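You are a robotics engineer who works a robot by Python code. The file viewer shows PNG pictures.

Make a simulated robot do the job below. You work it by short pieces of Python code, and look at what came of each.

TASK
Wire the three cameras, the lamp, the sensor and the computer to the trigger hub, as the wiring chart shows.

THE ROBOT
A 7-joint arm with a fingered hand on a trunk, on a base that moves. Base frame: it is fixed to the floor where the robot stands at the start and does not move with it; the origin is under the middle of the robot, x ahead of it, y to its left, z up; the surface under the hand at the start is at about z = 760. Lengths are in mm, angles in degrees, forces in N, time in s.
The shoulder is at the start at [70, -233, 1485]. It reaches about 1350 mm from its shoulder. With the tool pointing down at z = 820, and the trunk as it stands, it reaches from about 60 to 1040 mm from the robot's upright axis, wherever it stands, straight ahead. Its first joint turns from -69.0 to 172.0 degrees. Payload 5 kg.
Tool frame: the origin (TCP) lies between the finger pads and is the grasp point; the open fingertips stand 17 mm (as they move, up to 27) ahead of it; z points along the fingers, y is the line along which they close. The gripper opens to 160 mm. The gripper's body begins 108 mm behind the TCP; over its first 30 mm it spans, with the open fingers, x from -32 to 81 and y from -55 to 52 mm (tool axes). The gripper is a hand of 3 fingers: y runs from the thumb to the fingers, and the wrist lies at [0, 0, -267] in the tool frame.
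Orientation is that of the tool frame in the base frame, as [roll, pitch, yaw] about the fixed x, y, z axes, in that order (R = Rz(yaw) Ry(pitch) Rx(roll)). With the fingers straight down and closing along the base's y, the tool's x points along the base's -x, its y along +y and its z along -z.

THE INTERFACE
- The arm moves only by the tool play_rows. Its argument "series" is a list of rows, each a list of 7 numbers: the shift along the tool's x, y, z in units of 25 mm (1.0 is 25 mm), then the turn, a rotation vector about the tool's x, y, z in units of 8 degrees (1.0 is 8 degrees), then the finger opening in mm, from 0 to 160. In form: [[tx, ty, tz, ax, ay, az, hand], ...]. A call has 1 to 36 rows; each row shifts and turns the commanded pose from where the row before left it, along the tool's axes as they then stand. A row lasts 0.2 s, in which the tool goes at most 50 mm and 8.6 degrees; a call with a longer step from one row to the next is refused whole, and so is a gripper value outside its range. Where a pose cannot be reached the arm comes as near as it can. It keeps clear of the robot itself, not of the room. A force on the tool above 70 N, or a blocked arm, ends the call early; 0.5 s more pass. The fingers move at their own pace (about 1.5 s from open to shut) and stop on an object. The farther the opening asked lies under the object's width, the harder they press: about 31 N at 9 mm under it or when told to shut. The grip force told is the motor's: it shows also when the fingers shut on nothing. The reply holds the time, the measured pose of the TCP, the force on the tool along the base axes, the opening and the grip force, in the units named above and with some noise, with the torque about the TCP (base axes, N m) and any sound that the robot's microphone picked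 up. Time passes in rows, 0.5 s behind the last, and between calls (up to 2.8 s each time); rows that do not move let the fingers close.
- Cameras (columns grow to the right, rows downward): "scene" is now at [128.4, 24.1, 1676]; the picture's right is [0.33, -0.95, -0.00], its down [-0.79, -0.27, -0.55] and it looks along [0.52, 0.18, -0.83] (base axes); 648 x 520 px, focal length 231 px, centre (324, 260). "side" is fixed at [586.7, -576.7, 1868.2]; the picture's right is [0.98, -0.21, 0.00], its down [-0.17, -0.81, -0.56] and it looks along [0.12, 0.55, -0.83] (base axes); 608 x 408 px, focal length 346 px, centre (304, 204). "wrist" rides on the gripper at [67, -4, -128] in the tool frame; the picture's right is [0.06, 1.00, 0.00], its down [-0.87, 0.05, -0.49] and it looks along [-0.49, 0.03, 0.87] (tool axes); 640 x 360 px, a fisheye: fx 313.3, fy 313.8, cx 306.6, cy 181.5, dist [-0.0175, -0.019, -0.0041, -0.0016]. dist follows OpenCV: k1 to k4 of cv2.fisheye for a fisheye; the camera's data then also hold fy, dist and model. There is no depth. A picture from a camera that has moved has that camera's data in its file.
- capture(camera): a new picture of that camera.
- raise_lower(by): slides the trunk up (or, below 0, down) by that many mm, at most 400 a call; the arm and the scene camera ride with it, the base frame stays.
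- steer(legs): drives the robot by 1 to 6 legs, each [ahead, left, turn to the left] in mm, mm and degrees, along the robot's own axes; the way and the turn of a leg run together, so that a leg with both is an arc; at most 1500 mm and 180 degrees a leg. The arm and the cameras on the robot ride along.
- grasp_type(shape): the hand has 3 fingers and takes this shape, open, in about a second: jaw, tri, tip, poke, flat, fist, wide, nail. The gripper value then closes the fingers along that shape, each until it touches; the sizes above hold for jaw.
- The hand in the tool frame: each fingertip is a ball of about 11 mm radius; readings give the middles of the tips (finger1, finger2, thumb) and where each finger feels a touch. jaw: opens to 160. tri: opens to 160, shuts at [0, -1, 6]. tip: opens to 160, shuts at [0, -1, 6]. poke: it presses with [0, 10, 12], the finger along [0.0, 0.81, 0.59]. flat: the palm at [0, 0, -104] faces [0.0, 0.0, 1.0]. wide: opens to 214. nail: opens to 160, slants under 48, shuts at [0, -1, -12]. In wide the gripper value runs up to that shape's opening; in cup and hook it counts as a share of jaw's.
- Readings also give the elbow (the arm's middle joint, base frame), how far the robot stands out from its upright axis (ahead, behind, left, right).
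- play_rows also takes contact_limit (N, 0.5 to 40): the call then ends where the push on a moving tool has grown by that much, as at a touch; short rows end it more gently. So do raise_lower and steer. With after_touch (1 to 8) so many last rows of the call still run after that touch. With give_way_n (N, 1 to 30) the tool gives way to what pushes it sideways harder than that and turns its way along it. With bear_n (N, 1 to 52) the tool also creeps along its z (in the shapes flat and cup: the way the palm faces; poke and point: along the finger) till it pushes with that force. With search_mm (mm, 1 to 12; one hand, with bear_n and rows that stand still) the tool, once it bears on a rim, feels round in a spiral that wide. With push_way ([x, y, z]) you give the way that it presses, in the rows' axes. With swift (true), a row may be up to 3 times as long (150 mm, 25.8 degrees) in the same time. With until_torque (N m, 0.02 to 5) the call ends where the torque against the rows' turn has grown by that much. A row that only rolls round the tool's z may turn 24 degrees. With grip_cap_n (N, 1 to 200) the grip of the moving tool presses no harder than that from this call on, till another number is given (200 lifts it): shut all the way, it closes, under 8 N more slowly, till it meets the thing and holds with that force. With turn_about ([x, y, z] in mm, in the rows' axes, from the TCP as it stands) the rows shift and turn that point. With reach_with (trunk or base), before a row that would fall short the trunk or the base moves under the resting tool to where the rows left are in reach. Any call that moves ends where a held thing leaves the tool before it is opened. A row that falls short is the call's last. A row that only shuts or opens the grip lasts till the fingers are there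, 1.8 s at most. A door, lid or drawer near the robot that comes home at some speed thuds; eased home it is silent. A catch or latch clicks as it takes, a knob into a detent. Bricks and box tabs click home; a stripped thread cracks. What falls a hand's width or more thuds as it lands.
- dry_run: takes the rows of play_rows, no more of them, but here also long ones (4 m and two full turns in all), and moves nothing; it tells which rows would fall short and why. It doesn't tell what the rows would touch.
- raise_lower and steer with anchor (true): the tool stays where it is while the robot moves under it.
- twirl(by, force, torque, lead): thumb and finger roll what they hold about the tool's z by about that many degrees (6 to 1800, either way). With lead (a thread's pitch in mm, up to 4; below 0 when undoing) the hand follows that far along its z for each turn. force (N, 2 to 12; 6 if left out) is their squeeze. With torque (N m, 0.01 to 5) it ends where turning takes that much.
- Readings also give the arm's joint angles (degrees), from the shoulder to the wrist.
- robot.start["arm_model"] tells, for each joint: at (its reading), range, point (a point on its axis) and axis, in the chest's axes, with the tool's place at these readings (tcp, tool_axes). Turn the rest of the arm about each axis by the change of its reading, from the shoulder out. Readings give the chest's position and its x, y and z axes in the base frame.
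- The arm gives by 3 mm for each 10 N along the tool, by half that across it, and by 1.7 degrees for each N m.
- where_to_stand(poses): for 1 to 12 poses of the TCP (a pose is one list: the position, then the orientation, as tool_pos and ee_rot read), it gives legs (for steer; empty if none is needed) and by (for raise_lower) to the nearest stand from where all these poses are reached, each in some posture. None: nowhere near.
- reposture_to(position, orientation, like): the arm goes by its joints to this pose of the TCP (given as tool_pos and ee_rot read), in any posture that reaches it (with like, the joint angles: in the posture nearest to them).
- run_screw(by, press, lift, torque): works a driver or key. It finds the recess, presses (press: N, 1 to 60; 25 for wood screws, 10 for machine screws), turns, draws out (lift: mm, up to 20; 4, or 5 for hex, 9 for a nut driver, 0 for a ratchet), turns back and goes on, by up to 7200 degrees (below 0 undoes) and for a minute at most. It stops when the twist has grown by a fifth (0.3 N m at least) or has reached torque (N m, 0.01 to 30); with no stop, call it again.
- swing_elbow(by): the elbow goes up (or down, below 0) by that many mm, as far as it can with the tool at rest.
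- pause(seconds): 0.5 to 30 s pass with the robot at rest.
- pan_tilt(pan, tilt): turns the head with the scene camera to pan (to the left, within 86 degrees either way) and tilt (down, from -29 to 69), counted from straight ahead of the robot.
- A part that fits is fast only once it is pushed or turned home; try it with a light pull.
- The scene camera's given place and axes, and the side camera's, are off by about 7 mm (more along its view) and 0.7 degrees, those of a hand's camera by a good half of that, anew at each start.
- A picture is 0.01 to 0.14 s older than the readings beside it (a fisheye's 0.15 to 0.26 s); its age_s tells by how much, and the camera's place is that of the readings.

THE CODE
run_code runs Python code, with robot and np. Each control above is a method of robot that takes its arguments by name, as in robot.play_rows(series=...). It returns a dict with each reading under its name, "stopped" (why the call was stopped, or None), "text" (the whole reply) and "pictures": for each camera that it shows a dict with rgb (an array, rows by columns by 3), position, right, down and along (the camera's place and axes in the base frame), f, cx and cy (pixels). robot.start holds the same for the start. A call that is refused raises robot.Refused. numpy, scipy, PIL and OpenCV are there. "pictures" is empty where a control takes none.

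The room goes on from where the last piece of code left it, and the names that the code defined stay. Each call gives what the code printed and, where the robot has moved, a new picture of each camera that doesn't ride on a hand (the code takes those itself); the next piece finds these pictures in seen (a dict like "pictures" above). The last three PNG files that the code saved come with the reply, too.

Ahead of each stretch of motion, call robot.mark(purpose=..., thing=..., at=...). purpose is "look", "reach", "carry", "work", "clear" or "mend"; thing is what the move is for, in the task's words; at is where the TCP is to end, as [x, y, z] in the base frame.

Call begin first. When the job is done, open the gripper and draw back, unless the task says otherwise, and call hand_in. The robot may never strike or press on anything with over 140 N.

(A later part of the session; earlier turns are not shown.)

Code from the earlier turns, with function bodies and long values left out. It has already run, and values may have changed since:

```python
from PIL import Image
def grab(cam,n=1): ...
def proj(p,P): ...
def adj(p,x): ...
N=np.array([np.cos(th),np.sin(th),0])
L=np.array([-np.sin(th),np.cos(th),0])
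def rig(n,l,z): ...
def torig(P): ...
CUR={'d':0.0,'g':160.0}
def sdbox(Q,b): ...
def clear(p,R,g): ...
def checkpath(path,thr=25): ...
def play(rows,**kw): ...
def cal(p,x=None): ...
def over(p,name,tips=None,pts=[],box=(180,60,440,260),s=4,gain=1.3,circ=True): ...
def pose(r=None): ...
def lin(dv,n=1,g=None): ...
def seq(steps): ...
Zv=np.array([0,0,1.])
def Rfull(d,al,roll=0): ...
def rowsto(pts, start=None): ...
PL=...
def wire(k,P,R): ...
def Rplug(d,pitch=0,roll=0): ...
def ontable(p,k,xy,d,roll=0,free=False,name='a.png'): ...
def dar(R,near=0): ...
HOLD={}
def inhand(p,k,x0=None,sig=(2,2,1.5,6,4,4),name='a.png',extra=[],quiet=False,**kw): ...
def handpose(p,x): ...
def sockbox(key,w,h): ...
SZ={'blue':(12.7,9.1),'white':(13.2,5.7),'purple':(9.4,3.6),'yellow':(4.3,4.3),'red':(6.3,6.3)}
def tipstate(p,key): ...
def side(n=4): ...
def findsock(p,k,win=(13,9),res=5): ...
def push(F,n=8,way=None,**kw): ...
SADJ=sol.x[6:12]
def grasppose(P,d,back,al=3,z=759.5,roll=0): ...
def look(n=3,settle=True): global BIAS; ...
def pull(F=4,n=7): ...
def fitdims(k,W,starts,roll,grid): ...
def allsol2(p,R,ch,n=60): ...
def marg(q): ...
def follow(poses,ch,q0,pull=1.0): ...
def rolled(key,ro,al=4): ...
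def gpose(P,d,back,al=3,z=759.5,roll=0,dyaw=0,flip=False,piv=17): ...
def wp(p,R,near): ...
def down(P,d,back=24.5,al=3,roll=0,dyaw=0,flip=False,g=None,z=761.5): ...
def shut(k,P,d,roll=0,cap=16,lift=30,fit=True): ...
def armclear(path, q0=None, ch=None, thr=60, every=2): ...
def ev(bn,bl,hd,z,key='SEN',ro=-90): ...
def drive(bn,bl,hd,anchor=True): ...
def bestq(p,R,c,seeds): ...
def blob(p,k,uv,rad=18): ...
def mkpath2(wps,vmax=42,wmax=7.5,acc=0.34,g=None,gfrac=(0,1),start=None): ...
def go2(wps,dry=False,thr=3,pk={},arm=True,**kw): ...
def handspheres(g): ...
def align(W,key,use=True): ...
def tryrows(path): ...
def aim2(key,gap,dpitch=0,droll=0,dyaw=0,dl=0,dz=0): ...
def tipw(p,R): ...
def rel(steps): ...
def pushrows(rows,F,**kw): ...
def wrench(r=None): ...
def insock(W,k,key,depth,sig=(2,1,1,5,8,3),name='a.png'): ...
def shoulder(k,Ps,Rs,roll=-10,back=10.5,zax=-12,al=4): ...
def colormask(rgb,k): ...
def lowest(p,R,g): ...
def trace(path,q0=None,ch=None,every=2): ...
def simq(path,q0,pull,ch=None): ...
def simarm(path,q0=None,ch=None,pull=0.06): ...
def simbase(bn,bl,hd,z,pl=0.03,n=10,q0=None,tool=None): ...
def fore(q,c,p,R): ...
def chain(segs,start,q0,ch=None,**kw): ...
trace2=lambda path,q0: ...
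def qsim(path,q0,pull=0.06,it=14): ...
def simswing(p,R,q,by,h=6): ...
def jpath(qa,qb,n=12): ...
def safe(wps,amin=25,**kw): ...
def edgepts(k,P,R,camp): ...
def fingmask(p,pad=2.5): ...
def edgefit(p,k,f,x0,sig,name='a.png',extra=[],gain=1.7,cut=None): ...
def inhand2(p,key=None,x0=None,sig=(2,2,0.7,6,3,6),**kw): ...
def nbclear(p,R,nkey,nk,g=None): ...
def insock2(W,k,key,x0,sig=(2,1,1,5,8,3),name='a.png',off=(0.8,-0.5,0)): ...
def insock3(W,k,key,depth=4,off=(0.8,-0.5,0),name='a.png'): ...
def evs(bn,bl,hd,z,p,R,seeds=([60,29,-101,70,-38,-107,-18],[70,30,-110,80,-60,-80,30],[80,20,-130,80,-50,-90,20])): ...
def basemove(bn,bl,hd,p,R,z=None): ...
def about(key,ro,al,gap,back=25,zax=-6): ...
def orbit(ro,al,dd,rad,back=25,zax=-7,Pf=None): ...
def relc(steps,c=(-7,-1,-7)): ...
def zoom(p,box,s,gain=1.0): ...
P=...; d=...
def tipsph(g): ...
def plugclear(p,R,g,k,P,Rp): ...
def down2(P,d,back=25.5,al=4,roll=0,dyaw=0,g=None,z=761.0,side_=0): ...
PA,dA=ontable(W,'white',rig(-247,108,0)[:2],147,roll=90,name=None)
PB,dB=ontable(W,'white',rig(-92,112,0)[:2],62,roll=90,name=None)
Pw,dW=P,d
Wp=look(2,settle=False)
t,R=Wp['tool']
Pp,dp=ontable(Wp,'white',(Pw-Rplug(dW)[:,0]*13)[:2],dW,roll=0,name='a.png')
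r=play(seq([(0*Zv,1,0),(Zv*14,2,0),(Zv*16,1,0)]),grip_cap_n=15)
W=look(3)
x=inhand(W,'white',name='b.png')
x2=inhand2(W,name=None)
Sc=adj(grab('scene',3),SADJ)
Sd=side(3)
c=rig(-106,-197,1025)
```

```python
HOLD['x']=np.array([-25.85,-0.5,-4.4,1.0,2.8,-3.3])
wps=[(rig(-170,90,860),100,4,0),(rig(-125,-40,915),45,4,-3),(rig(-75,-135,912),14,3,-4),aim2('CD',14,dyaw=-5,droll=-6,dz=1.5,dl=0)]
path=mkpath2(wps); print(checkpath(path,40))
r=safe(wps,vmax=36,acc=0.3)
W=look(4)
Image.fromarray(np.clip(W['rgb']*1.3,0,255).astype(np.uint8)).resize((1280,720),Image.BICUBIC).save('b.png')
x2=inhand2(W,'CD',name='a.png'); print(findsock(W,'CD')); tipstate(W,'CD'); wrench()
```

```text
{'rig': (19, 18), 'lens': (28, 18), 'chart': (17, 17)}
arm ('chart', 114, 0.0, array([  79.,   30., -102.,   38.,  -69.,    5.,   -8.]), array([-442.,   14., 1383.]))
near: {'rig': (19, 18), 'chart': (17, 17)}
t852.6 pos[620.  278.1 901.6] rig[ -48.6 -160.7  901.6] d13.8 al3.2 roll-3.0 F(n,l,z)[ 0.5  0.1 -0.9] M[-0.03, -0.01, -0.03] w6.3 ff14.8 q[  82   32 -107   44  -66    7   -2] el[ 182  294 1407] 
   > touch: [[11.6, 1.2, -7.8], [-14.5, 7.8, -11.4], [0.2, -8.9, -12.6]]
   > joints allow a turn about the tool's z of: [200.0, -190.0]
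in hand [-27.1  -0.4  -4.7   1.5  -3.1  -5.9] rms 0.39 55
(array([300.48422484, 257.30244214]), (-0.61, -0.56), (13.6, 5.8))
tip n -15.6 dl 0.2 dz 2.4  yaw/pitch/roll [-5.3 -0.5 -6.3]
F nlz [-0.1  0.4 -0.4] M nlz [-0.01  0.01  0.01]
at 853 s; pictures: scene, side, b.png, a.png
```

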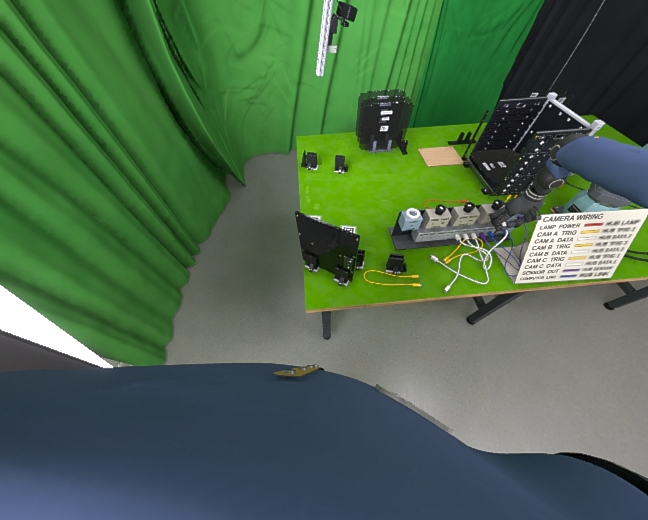

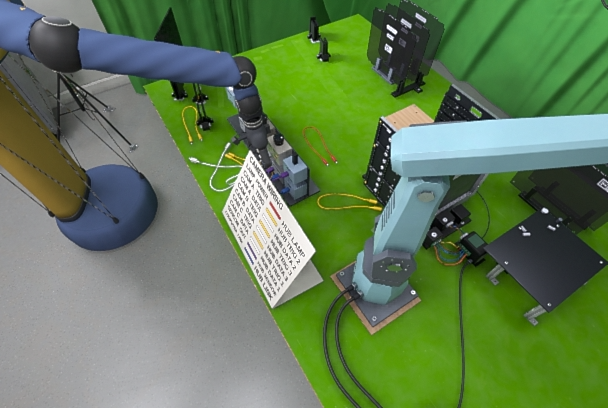

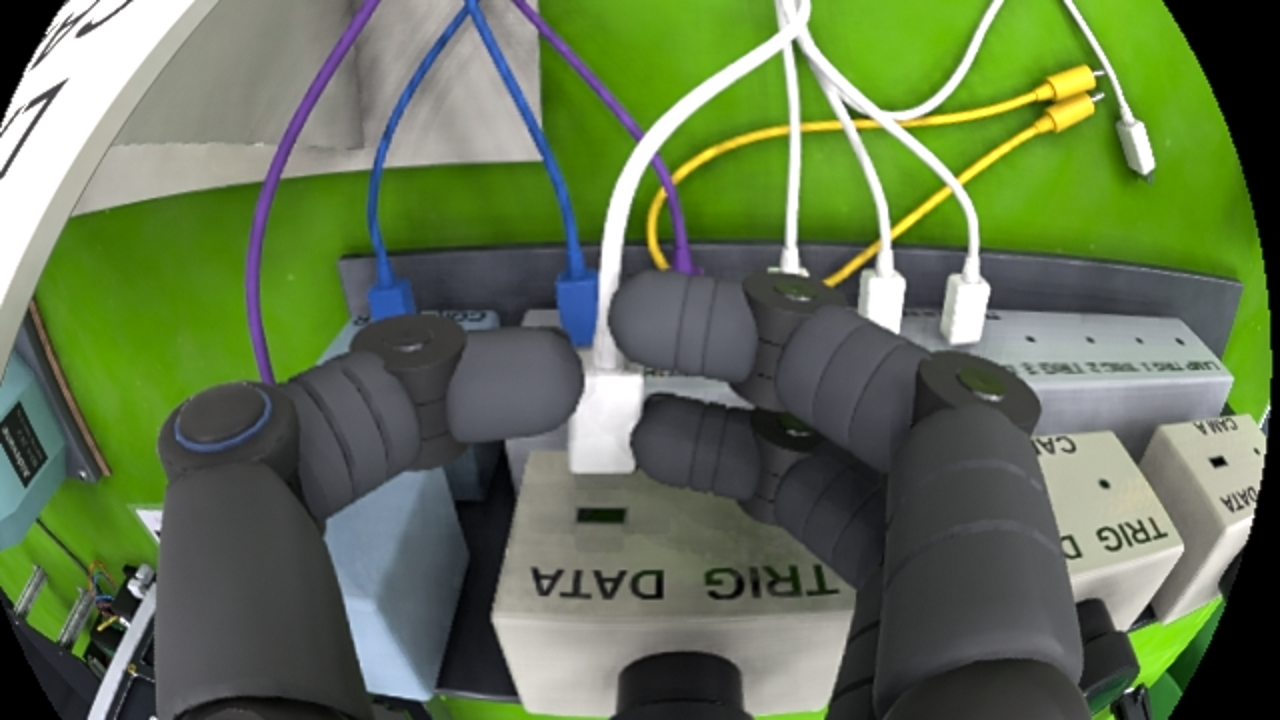

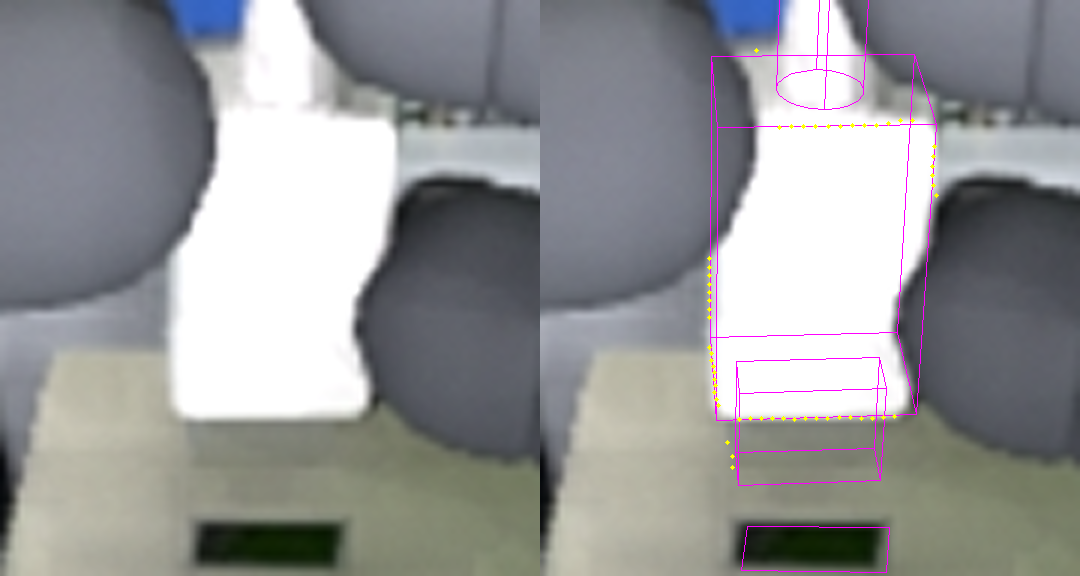

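```python
def viewx(p,key,xs,name='a.png',s=7,gain=1.0,half=(30,48)):
    k=HOLD['k']; P,R=handpose(p,xs[0]); u=proj(cal(p),P-R[:,0]*6); box=(int(u[0])-half[0],int(u[1])-half[1],int(u[0])+half[0],int(u[1])+half[1])
    Image.fromarray(np.hstack([over(p,None,None,[],box,s,gain)]+[over(p,None,None,wire(k,*handpose(p,x))+([sockbox(key,*SZ[k])] if key else []),box,s,gain) for x in xs])).save(name)
x3=inhand2(W,'CD',name=None,sig=(1,1,0.7,4,3,4))
viewx(W,'CD',[HOLD['x'],x2])
```

```text
in hand [-26.6  -0.4  -5.3   1.6  -2.5  -5.4] rms 0.39 54
at 853 s; pictures: a.png
```

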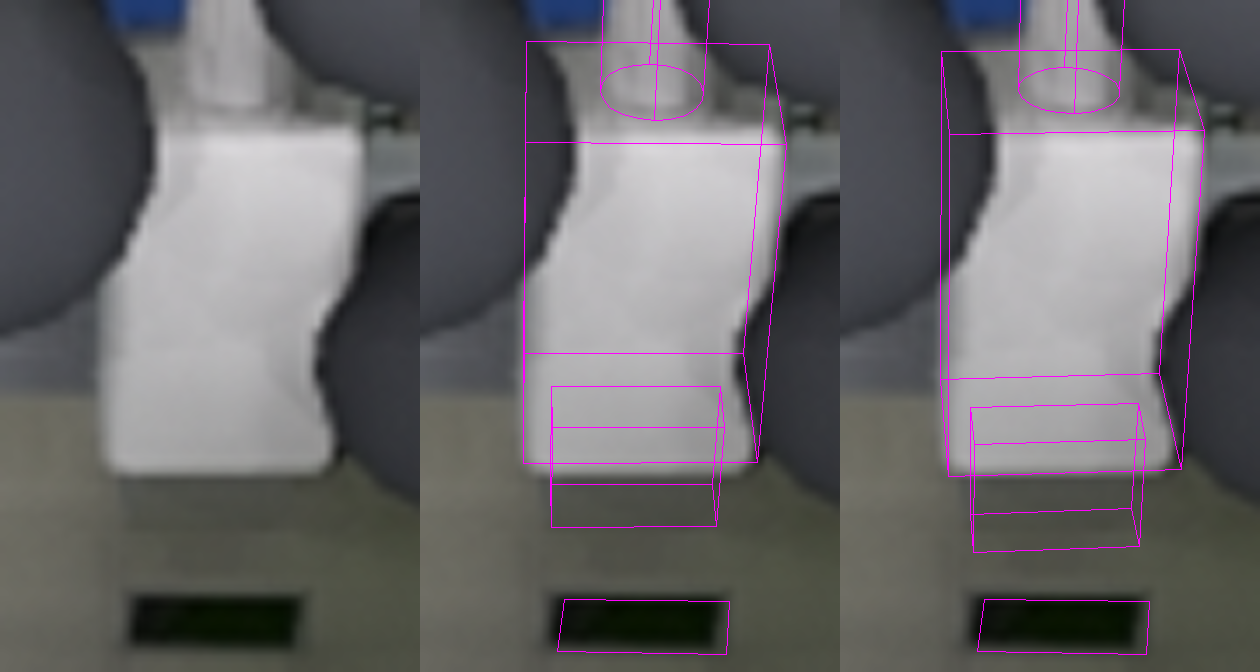

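```python
HOLD['x']=np.array([-26.1,-0.45,-4.7,1.3,0.8,-4.0])
pa,Ra=aim2('CD',3,dyaw=-3.5,droll=-4.5,dpitch=1.5,dl=-0.6,dz=-0.5); print(np.round(dar(Ra,20),1),{k:round(v) for k,v in clear(pa,Ra,4).items() if v<30})
robot.mark(purpose='work',thing='white cable plug into camera C DATA',at=[float(v) for v in pa+N*13])
r=play(rowsto([(pa,Ra,None,3)]))
W=look(4); f=findsock(W,'CD'); print(f); T=tipstate(W,'CD'); viewx(W,'CD',[HOLD['x']]); wrench()
```

```text
[15.2  2.3 -0.4] {'rig': 8, 'lens': 17, 'chart': 9}
t855.0 pos[629.7 276.7 898.8] rig[ -39.9 -165.4  898.8] d15.3 al2.1 roll-0.2 F(n,l,z)[ 0.2 -1.4  0.1] M[0.04, -0.01, -0.02] w6.3 ff14.4 q[  81   28 -109   34  -68   14   -8] el[ 206  334 1396] 
   > touch: [[11.8, 1.0, -8.1], [-15.0, 7.6, -12.0], [0.0, -8.1, -12.0]]
   > joints allow a turn about the tool's z of: [210.0, -190.0]
(array([303.20526215, 246.35819964]), (1.85, 2.54), (13.6, 6.2))
tip n -0.8 dl 0.2 dz 0.1  yaw/pitch/roll [-3.5 -1.5 -4.3]
F nlz [ 0.2 -0.1 -0. ] M nlz [0.02 0.02 0.  ]
at 856 s; pictures: scene, side, a.png
```

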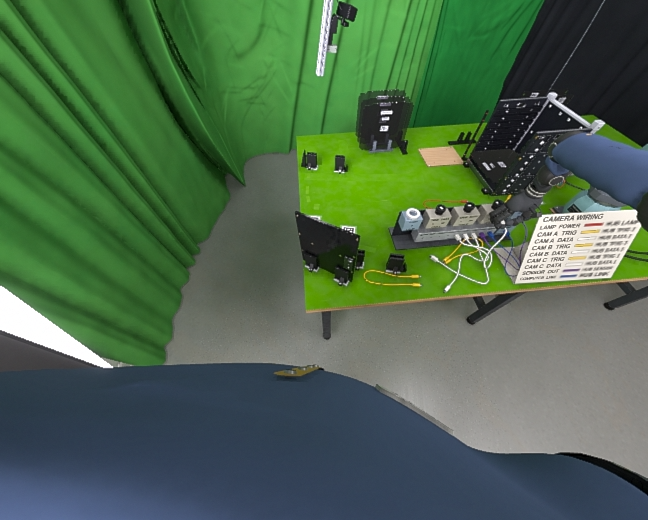

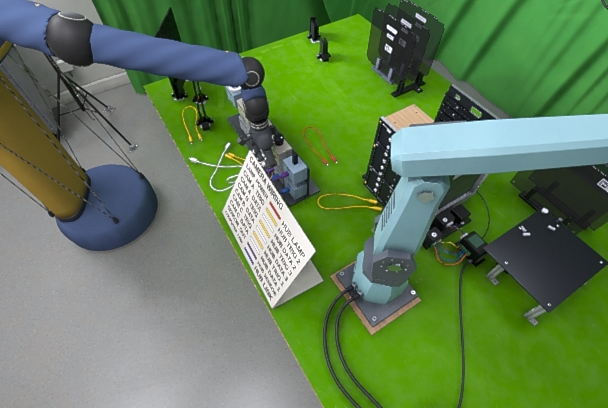

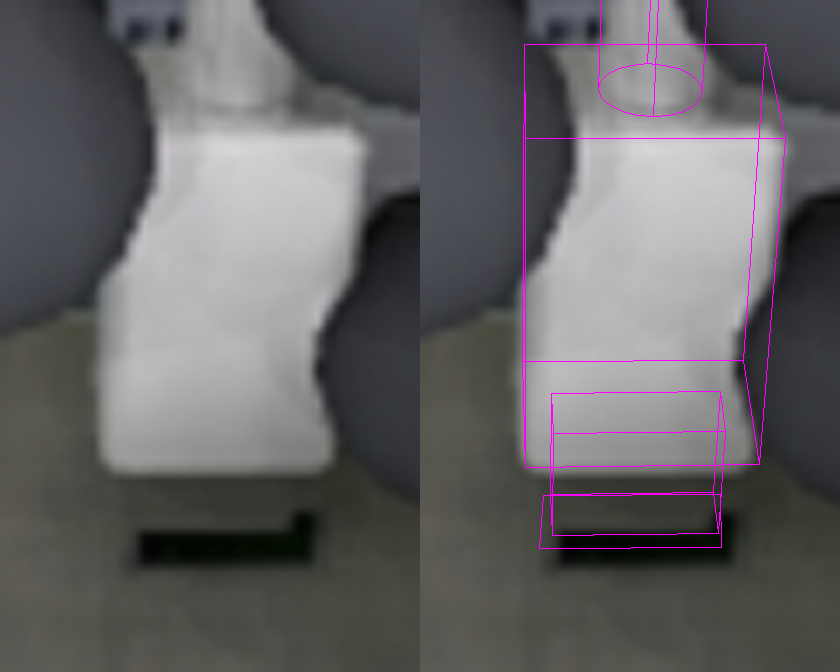

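```python
r=play(seq([(L*1.4+Zv*0.4+N*0.8,1,None)]))
r=push(6,6); wrench()
W=look(3); T=tipstate(W,'CD'); viewx(W,'CD',[HOLD['x']]); wrench()
```

```text
t856.0 pos[633.2 281.8 898.3] rig[ -34.9 -161.8  898.3] d15.3 al2.2 roll-0.2 F(n,l,z)[-0.4  0.7  1.2] M[0.01, 0.03, -0.03] w6.3 ff14.9 q[  81   28 -109   34  -68   14   -8] el[ 202  332 1395] 
   > touch: [[12.4, 1.9, -7.8], [-14.6, 8.2, -12.5], [0.1, -8.5, -11.9]]
   > joints allow a turn about the tool's z of: [210.0, -190.0]
t857.5 pos[638.7 284.3 897.5] rig[ -28.8 -161.3  897.5] d15.3 al2.2 roll-0.2 F(n,l,z)[-6.7  0.2 -0.1] M[0.02, -0.05, 0.0] w6.0 ff14.9 q[  81   26 -109   31  -68   15   -9] el[ 211  348 1392] 
   > mean force: [-1.82, -0.56, -0.31]
   > touch: [[12.1, 2.5, -8.0], [-15.0, 7.9, -11.2], [0.1, -7.6, -10.9]]
   > joints allow a turn about the tool's z of: [210.0, -190.0]
F nlz [-1.9  0.1 -0.3] M nlz [ 0.   -0.05  0.  ]
tip n 3.9 dl 0.1 dz 0.8  yaw/pitch/roll [-3.5 -1.4 -4.4]
F nlz [-6.5  0.6 -0.2] M nlz [ 0.   -0.02 -0.05]
at 858 s; pictures: scene, side, a.png
```

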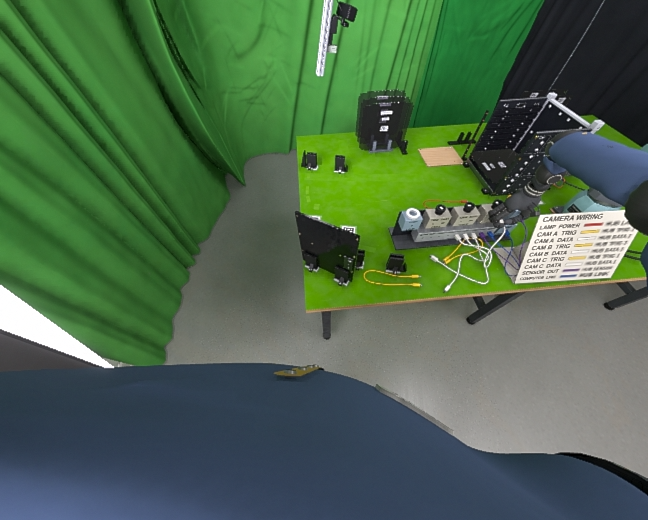

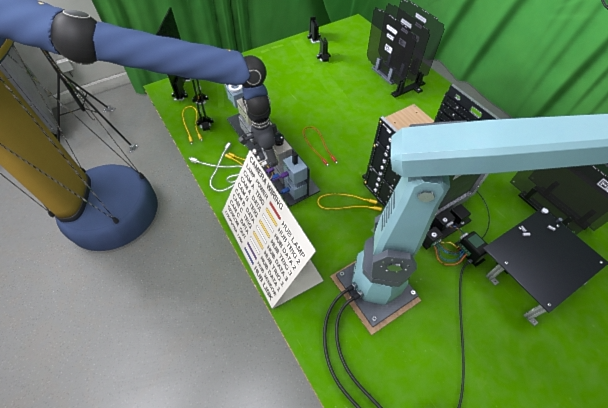

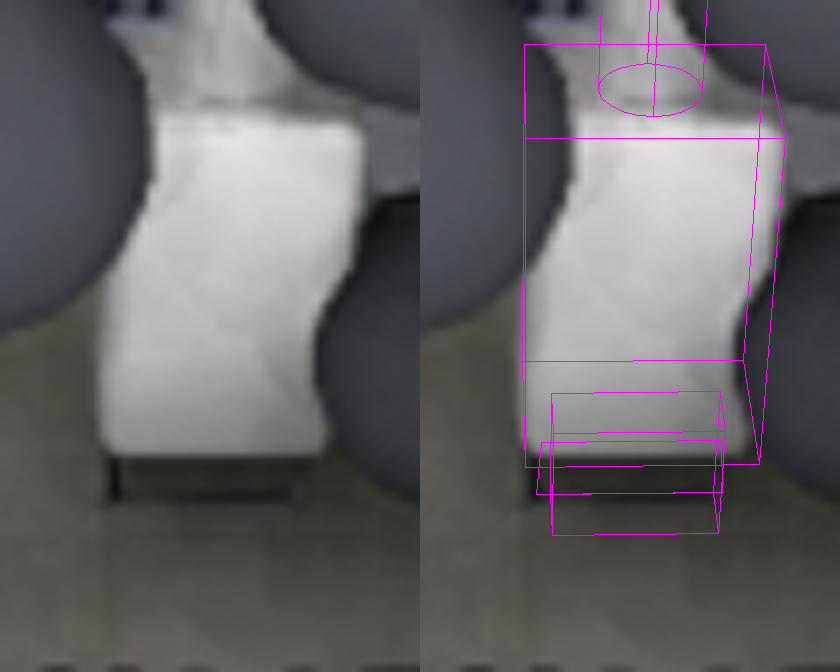

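```python
rows=rel([(-L*0.6+Zv*0.3,(0,0,2.5),3)]); rows+=lin([0,0,0],7)
r=pushrows(rows,17,grip_cap_n=20); wrench()
W=look(3,settle=False); T=tipstate(W,'CD'); xs,Ps2,Rs2=insock3(W,'white','CD',depth=8,off=(1.2,-0.3,0.8),name='a.png')
```

```text
t860.6 pos[640.8 279.3 902.5] rig[ -28.6 -166.7  902.5] d17.8 al2.0 roll0.0 F(n,l,z)[-16.7   4.1   2.2] M[0.1, -0.15, 0.06] w6.0 ff20.6 q[  81   24 -111   27  -68   18  -13] el[ 217  362 1388] 
   > mean force: [-16.66, -2.9, 1.36]
   > touch: [[12.4, 1.0, -8.2], [-14.9, 8.8, -12.2], [-0.2, -8.1, -13.4]]
   > joints allow a turn about the tool's z of: [190.0, -180.0]
F nlz [-16.6   3.    1.4] M nlz [ 0.04 -0.18  0.06]
tip n 7.6 dl -1.4 dz 1.1  yaw/pitch/roll [-1.1 -1.4 -4.1]
in socket depth,dl,dz,yaw,pitch,roll [ 6.8 -0.1 -0.2  0.4 -4.3  0.3] 0.22 45
front in tool [-26.5   0.3  -4.2] rear [-0.2 -0.9 -3.3]
at 861 s; pictures: scene, side, a.png
```

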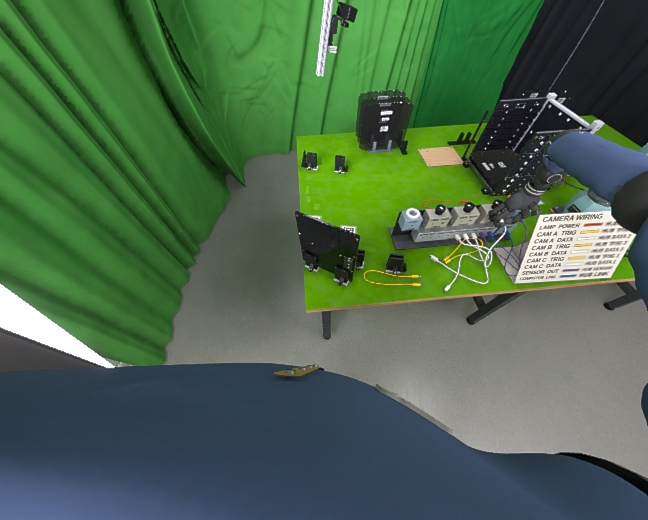

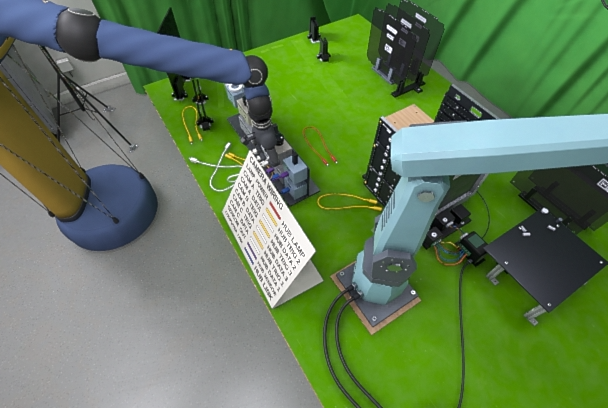

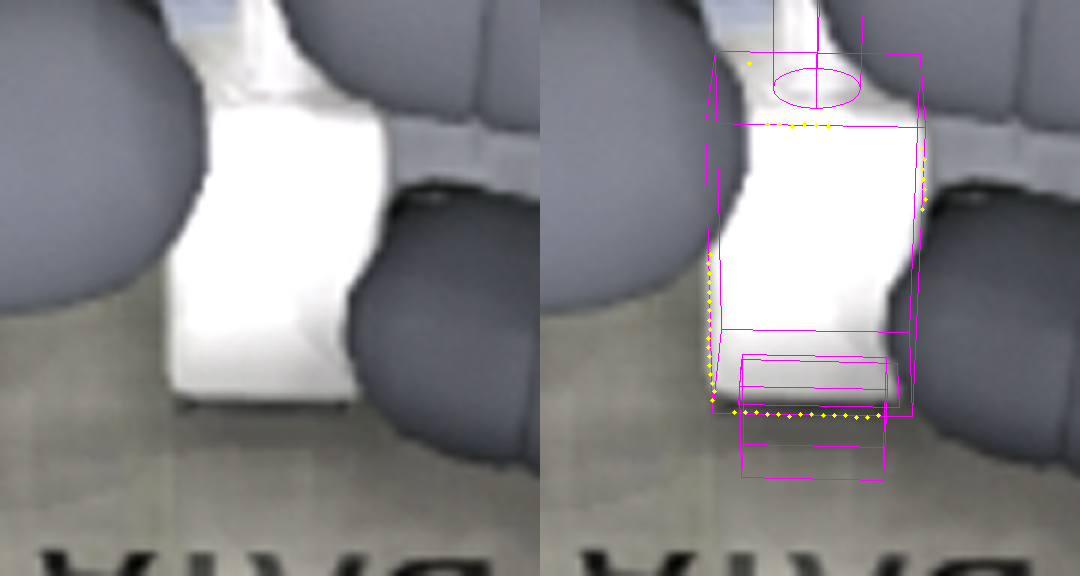

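```python
r=pushrows(seq([(L*1.3+Zv*0.6,2,None),(0*Zv,5,None)]),21,grip_cap_n=22); wrench()
W=look(3,settle=False); T=tipstate(W,'CD'); viewx(W,'CD',[HOLD['x']])
```

```text
t862.3 pos[645.1 281.3 898.7] rig[ -23.9 -166.3  898.7] d18.0 al2.3 roll0.0 F(n,l,z)[-21.2   2.3  -0.1] M[0.15, -0.3, 0.47] w5.4 ff21.7 q[  81   23 -111   26  -68   18  -14] el[ 219  372 1384] 
   > mean force: [-18.71, -4.59, 0.56]
   > touch: [[13.1, 1.3, -8.9], [-15.0, 9.0, -10.8], [-0.1, -7.6, -13.6]]
   > joints allow a turn about the tool's z of: [190.0, -180.0]
   > heard: snap
F nlz [-19.2   2.1   0.6] M nlz [ 0.04 -0.33  0.47]
tip n 10.3 dl -0.7 dz 1.3  yaw/pitch/roll [-0.9 -1.5 -4.1]
at 862 s; pictures: scene, side, a.png
```

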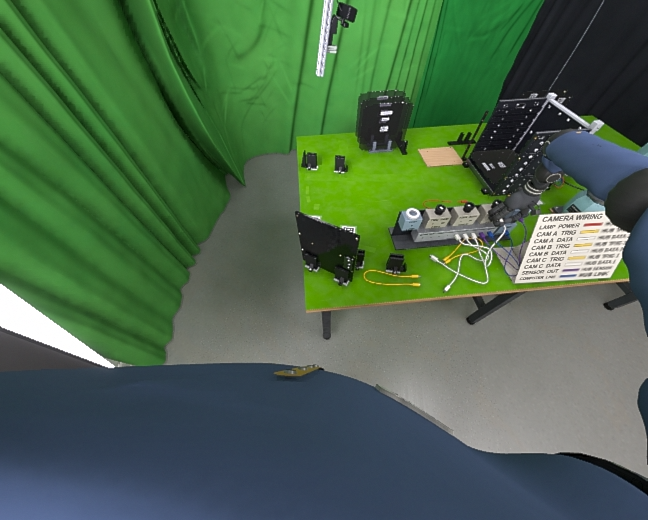

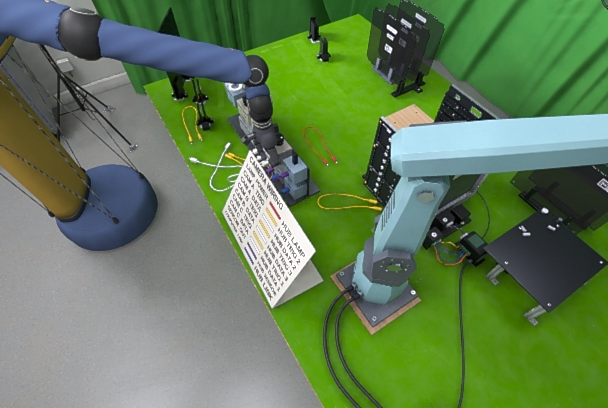

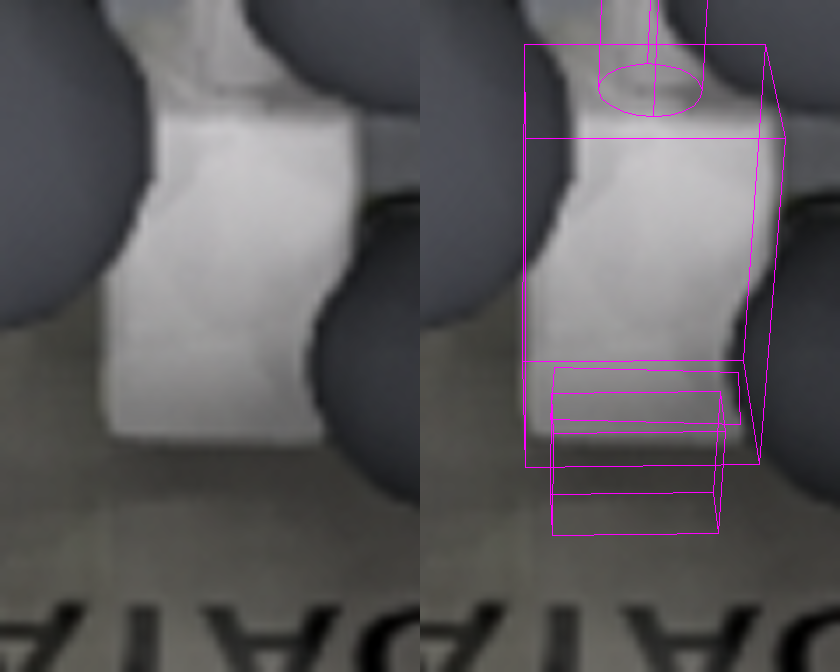

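```python
r=pull(3.2,8); wrench()
W=look(2,settle=False); viewx(W,'CD',[HOLD['x']],name='c.png'); T=tipstate(W,'CD')
Pw,dW=PB,dB; pg,Rg=gpose(Pw+Rplug(dW)[:,1]*10,dW,22,4,761.5)
if T[0]>7:
    robot.mark(purpose='reach',thing='free end of the camera B data cable',at=[float(v) for v in pg])
    p,R=pose()
    r=play(rowsto([(p,R,20,1),(p-N*3+Zv*4,Rfull(17,3,-2),22,1)]))
    wps=[(rig(-36,-162,925),15,5,-6),(rig(-70,-80,935),24,6,-5),(rig(-100,50,880),48,5,0),(pg+Zv*62,Rg)]
    r=safe(wps,amin=20,g=21,thr=-3)
    W=look(4)
    for ro in(0,90):
        P,d=ontable(W,'white',(Pw-Rplug(dW)[:,0]*13)[:2],dW,roll=ro,name='a.png' if ro==90 else None); print(torig(P),d)
    Image.fromarray(np.clip(W['rgb']*1.2,0,255).astype(np.uint8)).resize((1280,720),Image.BICUBIC).save('b.png')
```

```text
t864.1 pos[639.9 283.2 900.3] rig[ -28.1 -162.8  900.3] d17.8 al2.0 roll0.0 F(n,l,z)[ 4.5  1.5 -1.2] M[0.02, 0.05, 0.04] w4.3 ff21.9 q[  81   25 -110   30  -68   16  -12] el[ 211  353 1392] 
   > mean force: [4.41, 1.01, -2.38]
   > touch: [[9.1, 1.3, -6.7], [-14.7, 7.2, -10.0], [-1.5, -9.1, -10.2]]
   > joints allow a turn about the tool's z of: [210.0, -180.0]
F nlz [ 4.5 -0.6 -2.4] M nlz [0.04 0.04 0.04]
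tip n 7.3 dl 2.6 dz 1.3  yaw/pitch/roll [-1.1 -1.3 -4. ]
t867.2 pos[636.1 280.9 905.2] rig[ -32.5 -163.6  905.2] d17.4 al3.1 roll-2.2 F(n,l,z)[ 1.1 -0.3 -0.6] M[0.0, 0.0, 0.02] w22.6 ff0.1 q[  82   29 -108   37  -67   11   -9] el[ 197  321 1400] 
   > joints allow a turn about the tool's z of: [210.0, -190.0]
arm ('lens', 130, 0.0, array([  77.,   36., -106.,   78.,  -61.,   -5.,  -18.]), array([-494.,  -20., 1364.]))
near: {'rig': (4, 0), 'lens': (15, 0), 'chart': (17, 0)}
t870.4 pos[475.5 512.9 823.4] rig[-103.9  109.4  823.4] d56.2 al3.9 roll0.2 F(n,l,z)[-1.   0.6  0. ] M[0.01, -0.02, 0.01] w22.6 ff0.0 q[  78   36 -108   79  -60   -4  -16] el[ 154  266 1377] 
   > joints allow a turn about the tool's z of: [200.0, -170.0]
white mid [488.  511.4  56.3] front [495.3 522.3 764.9] rms 0.308
[-82.06089146 111.46062933 764.9       ] 56.31672291467532
white mid [487.6 511.   57.1] front [494.7 522.1 767. ] rms 0.078
[-82.69015606 111.402607   767.        ] 57.10762229006611
at 871 s; pictures: scene, side, c.png, a.png, b.png
```

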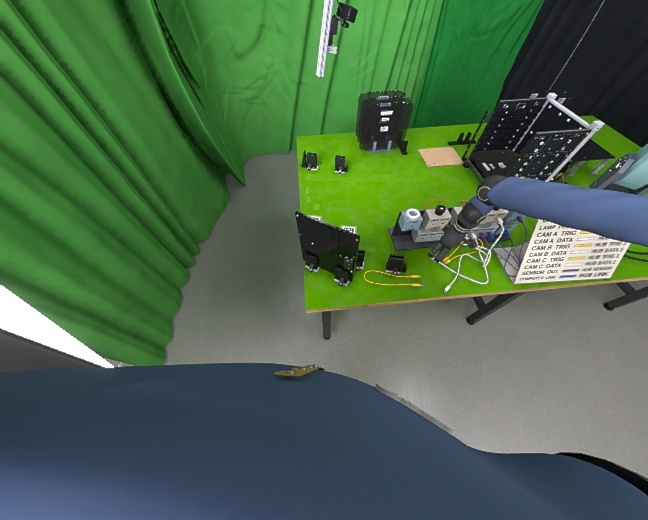

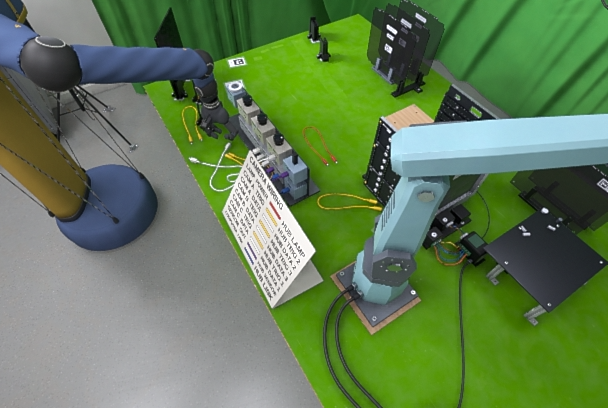

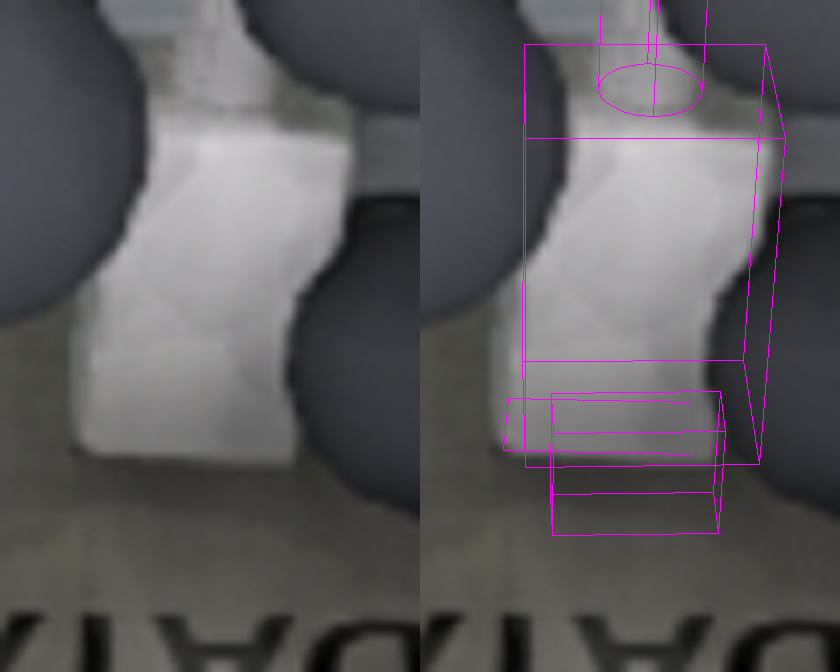

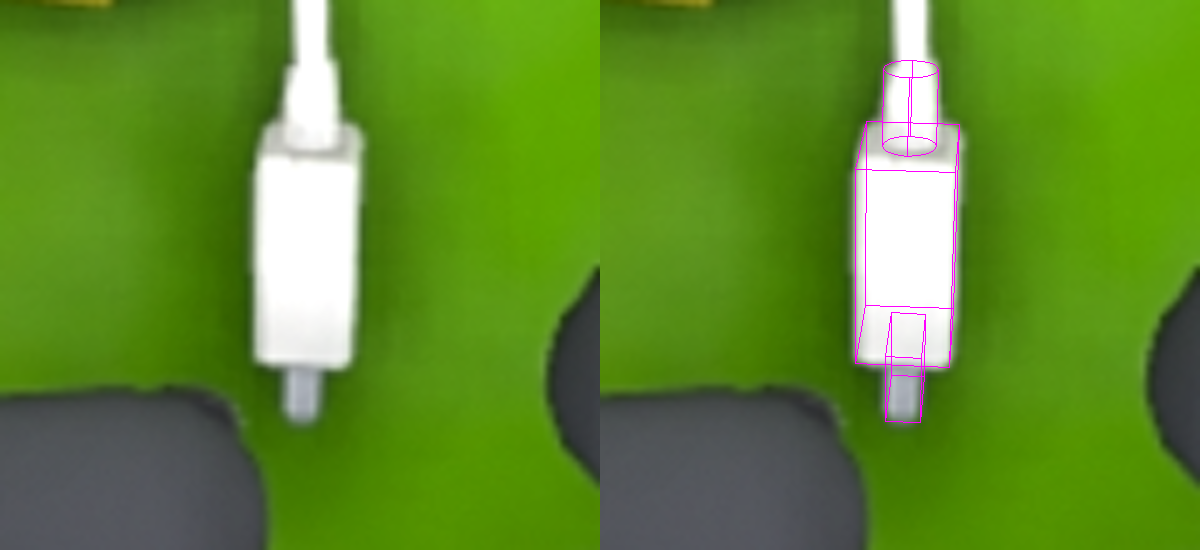

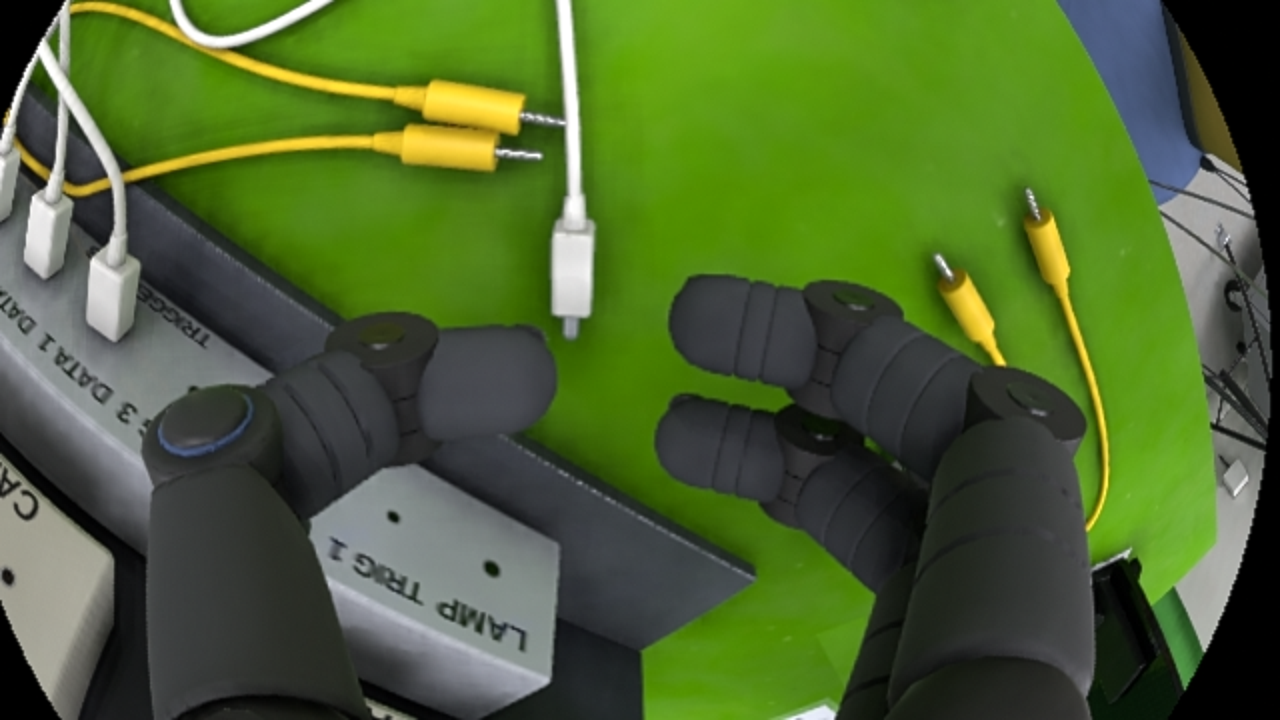

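```python
Pw,dW=P,d; ey=Rplug(dW)[:,1]
pg,Rg=gpose(Pw-ey*12.4,dW,25.5,4,773.1)
r=play(rowsto([(pg+Zv*25,Rg,21,2),(pg+Zv*6,Rg,21,2)]))
r=play(rowsto([(pg-Zv*4,Rg,21,3)]),contact_limit=2.0)
Wp=look(3,settle=False); t,R=Wp['tool']
Pp,dp=ontable(Wp,'white',(Pw-Rplug(dW)[:,0]*13)[:2],dW,roll=90,name='a.png')
print('in tool',(R.T@(Pp-t)).round(1),dp,t[2],r.get('touch'),r['fingertips'])
```

```text
t872.1 pos[490.8 493.7 778.8] rig[-96.1  86.  778.8] d57.2 al4.1 roll-0.1 F(n,l,z)[-0.5 -0.2  1.2] M[-0.03, -0.03, 0.01] w22.6 ff0.0 q[  76   34 -109   72  -57   -3  -22] el[ 161  282 1352] 
   > joints allow a turn about the tool's z of: [210.0, -170.0]
t873.2 pos[491.5 494.3 774.2] rig[-95.2  86.3 774.2] d57.2 al4.2 roll-0.1 F(n,l,z)[-0.2 -0.   1. ] M[0.03, 0.02, -0.03] w21.9 ff0.1 q[  75   34 -109   72  -57   -3  -22] el[ 158  281 1348] STOP:stopped in row 3: the force on the tool changed by as much as was asked; the commanded pose now lies on the row's line, as far along as the tool got
   > touch: [-, [-9.3, 14.3, -1.7], -]
   > joints allow a turn about the tool's z of: [210.0, -170.0]
   > stopped in row 3: the force on the tool changed by as much as was asked; the commanded pose now lies on the row's line, as far along as the tool got
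white mid [489.1 511.5  56.7] front [496.3 522.5 767. ] rms 0.078
in tool [-23.9  12.5   8.3] 56.722742203650796 773.5732301292871 [None, [-9.3, 14.3, -1.7], None] [[15.1, 22.4, -12.5], [-15.5, 20.9, -12.0], [-1.0, -23.7, -14.3]]
at 873 s; pictures: scene, side, a.png
```

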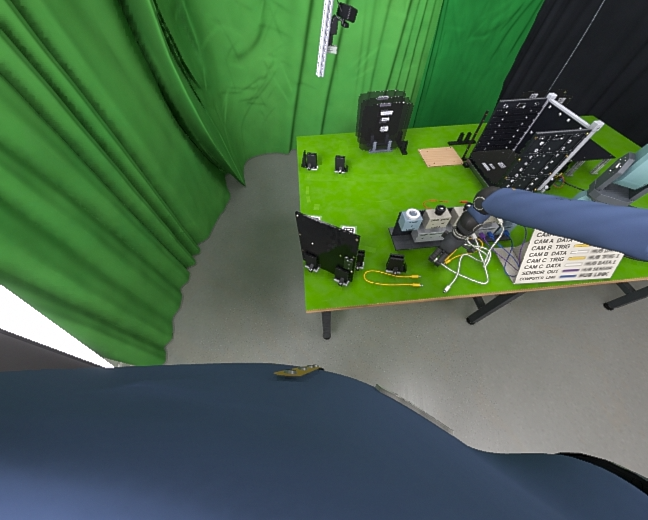

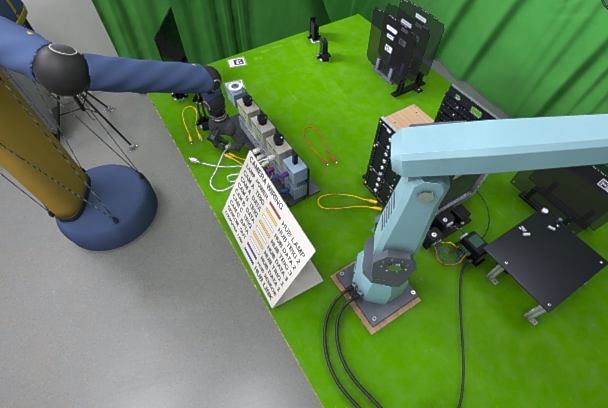

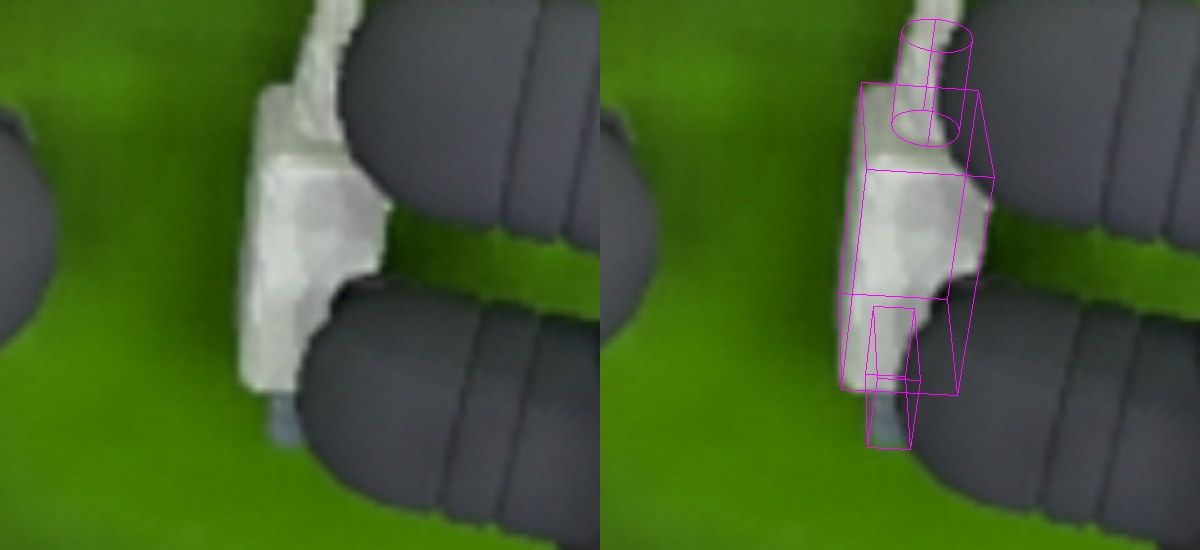

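```python
def rolldown(a=4.1,H=16,pre=1.1,ang=(0,12,24,36,48,60,72),end=(19.0,2.4),dx=1.5,sgn=1):
    p,R=pose(); ey=R[:,1]*[1,1,0]; ey/=np.linalg.norm(ey); ex=R[:,0]*[1,1,0]; s=1-pre/np.hypot(a,H)
    C=[np.array([-a,H])]+[s*np.array([-a*np.cos(t)+H*np.sin(t),a*np.sin(t)+H*np.cos(t)]) for t in np.radians(ang)]+[np.array(end)]
    st=[(sgn*ey*(c1-c0)[0]+Zv*(c1-c0)[1],1,None) for c0,c1 in zip(C[:-1],C[1:])]; st[-1]=(st[-1][0]+ex*dx,1,None)
    return seq(st)
robot.mark(purpose='work',thing='camera B data plug (roll it flat)',at=[float(v) for v in pose()[0]+ey*23-Zv*14])
r=play(rolldown())
Wp=look(3,settle=False); t,R=Wp['tool']
for ro in(90,0):
    Pp,dp=ontable(Wp,'white',(t+R@np.array([-12,1,0]))[:2],dW,roll=ro,name='a.png' if ro==0 else None)
    print('in tool',(R.T@(Pp-t)).round(1),dp,t[2],r.get('touch'))
Image.fromarray(np.clip(Wp['rgb']*1.2,0,255).astype(np.uint8)).resize((1280,720),Image.BICUBIC).save('b.png')
```

```text
t875.2 pos[473.3 507.7 760.9] rig[-107.8  105.2  760.9] d57.2 al4.1 roll-0.1 F(n,l,z)[ 0.6 -0.1  0.2] M[0.0, 0.02, -0.02] w21.9 ff0.0 q[  74   34 -108   75  -56   -5  -20] el[ 154  277 1339] 
   > joints allow a turn about the tool's z of: [210.0, -170.0]
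white mid [483.6 513.6  56.7] front [490.8 524.5 767. ] rms 0.261
in tool [-24.9  -5.6  -5.1] 56.65549960762832 760.1064244893743 None
white mid [485.5 514.4  58.4] front [492.4 525.6 764.9] rms 0.213
in tool [-26.6  -6.3  -2.9] 58.424766203684264 760.1064244893743 None
at 875 s; pictures: scene, side, a.png, b.png
```

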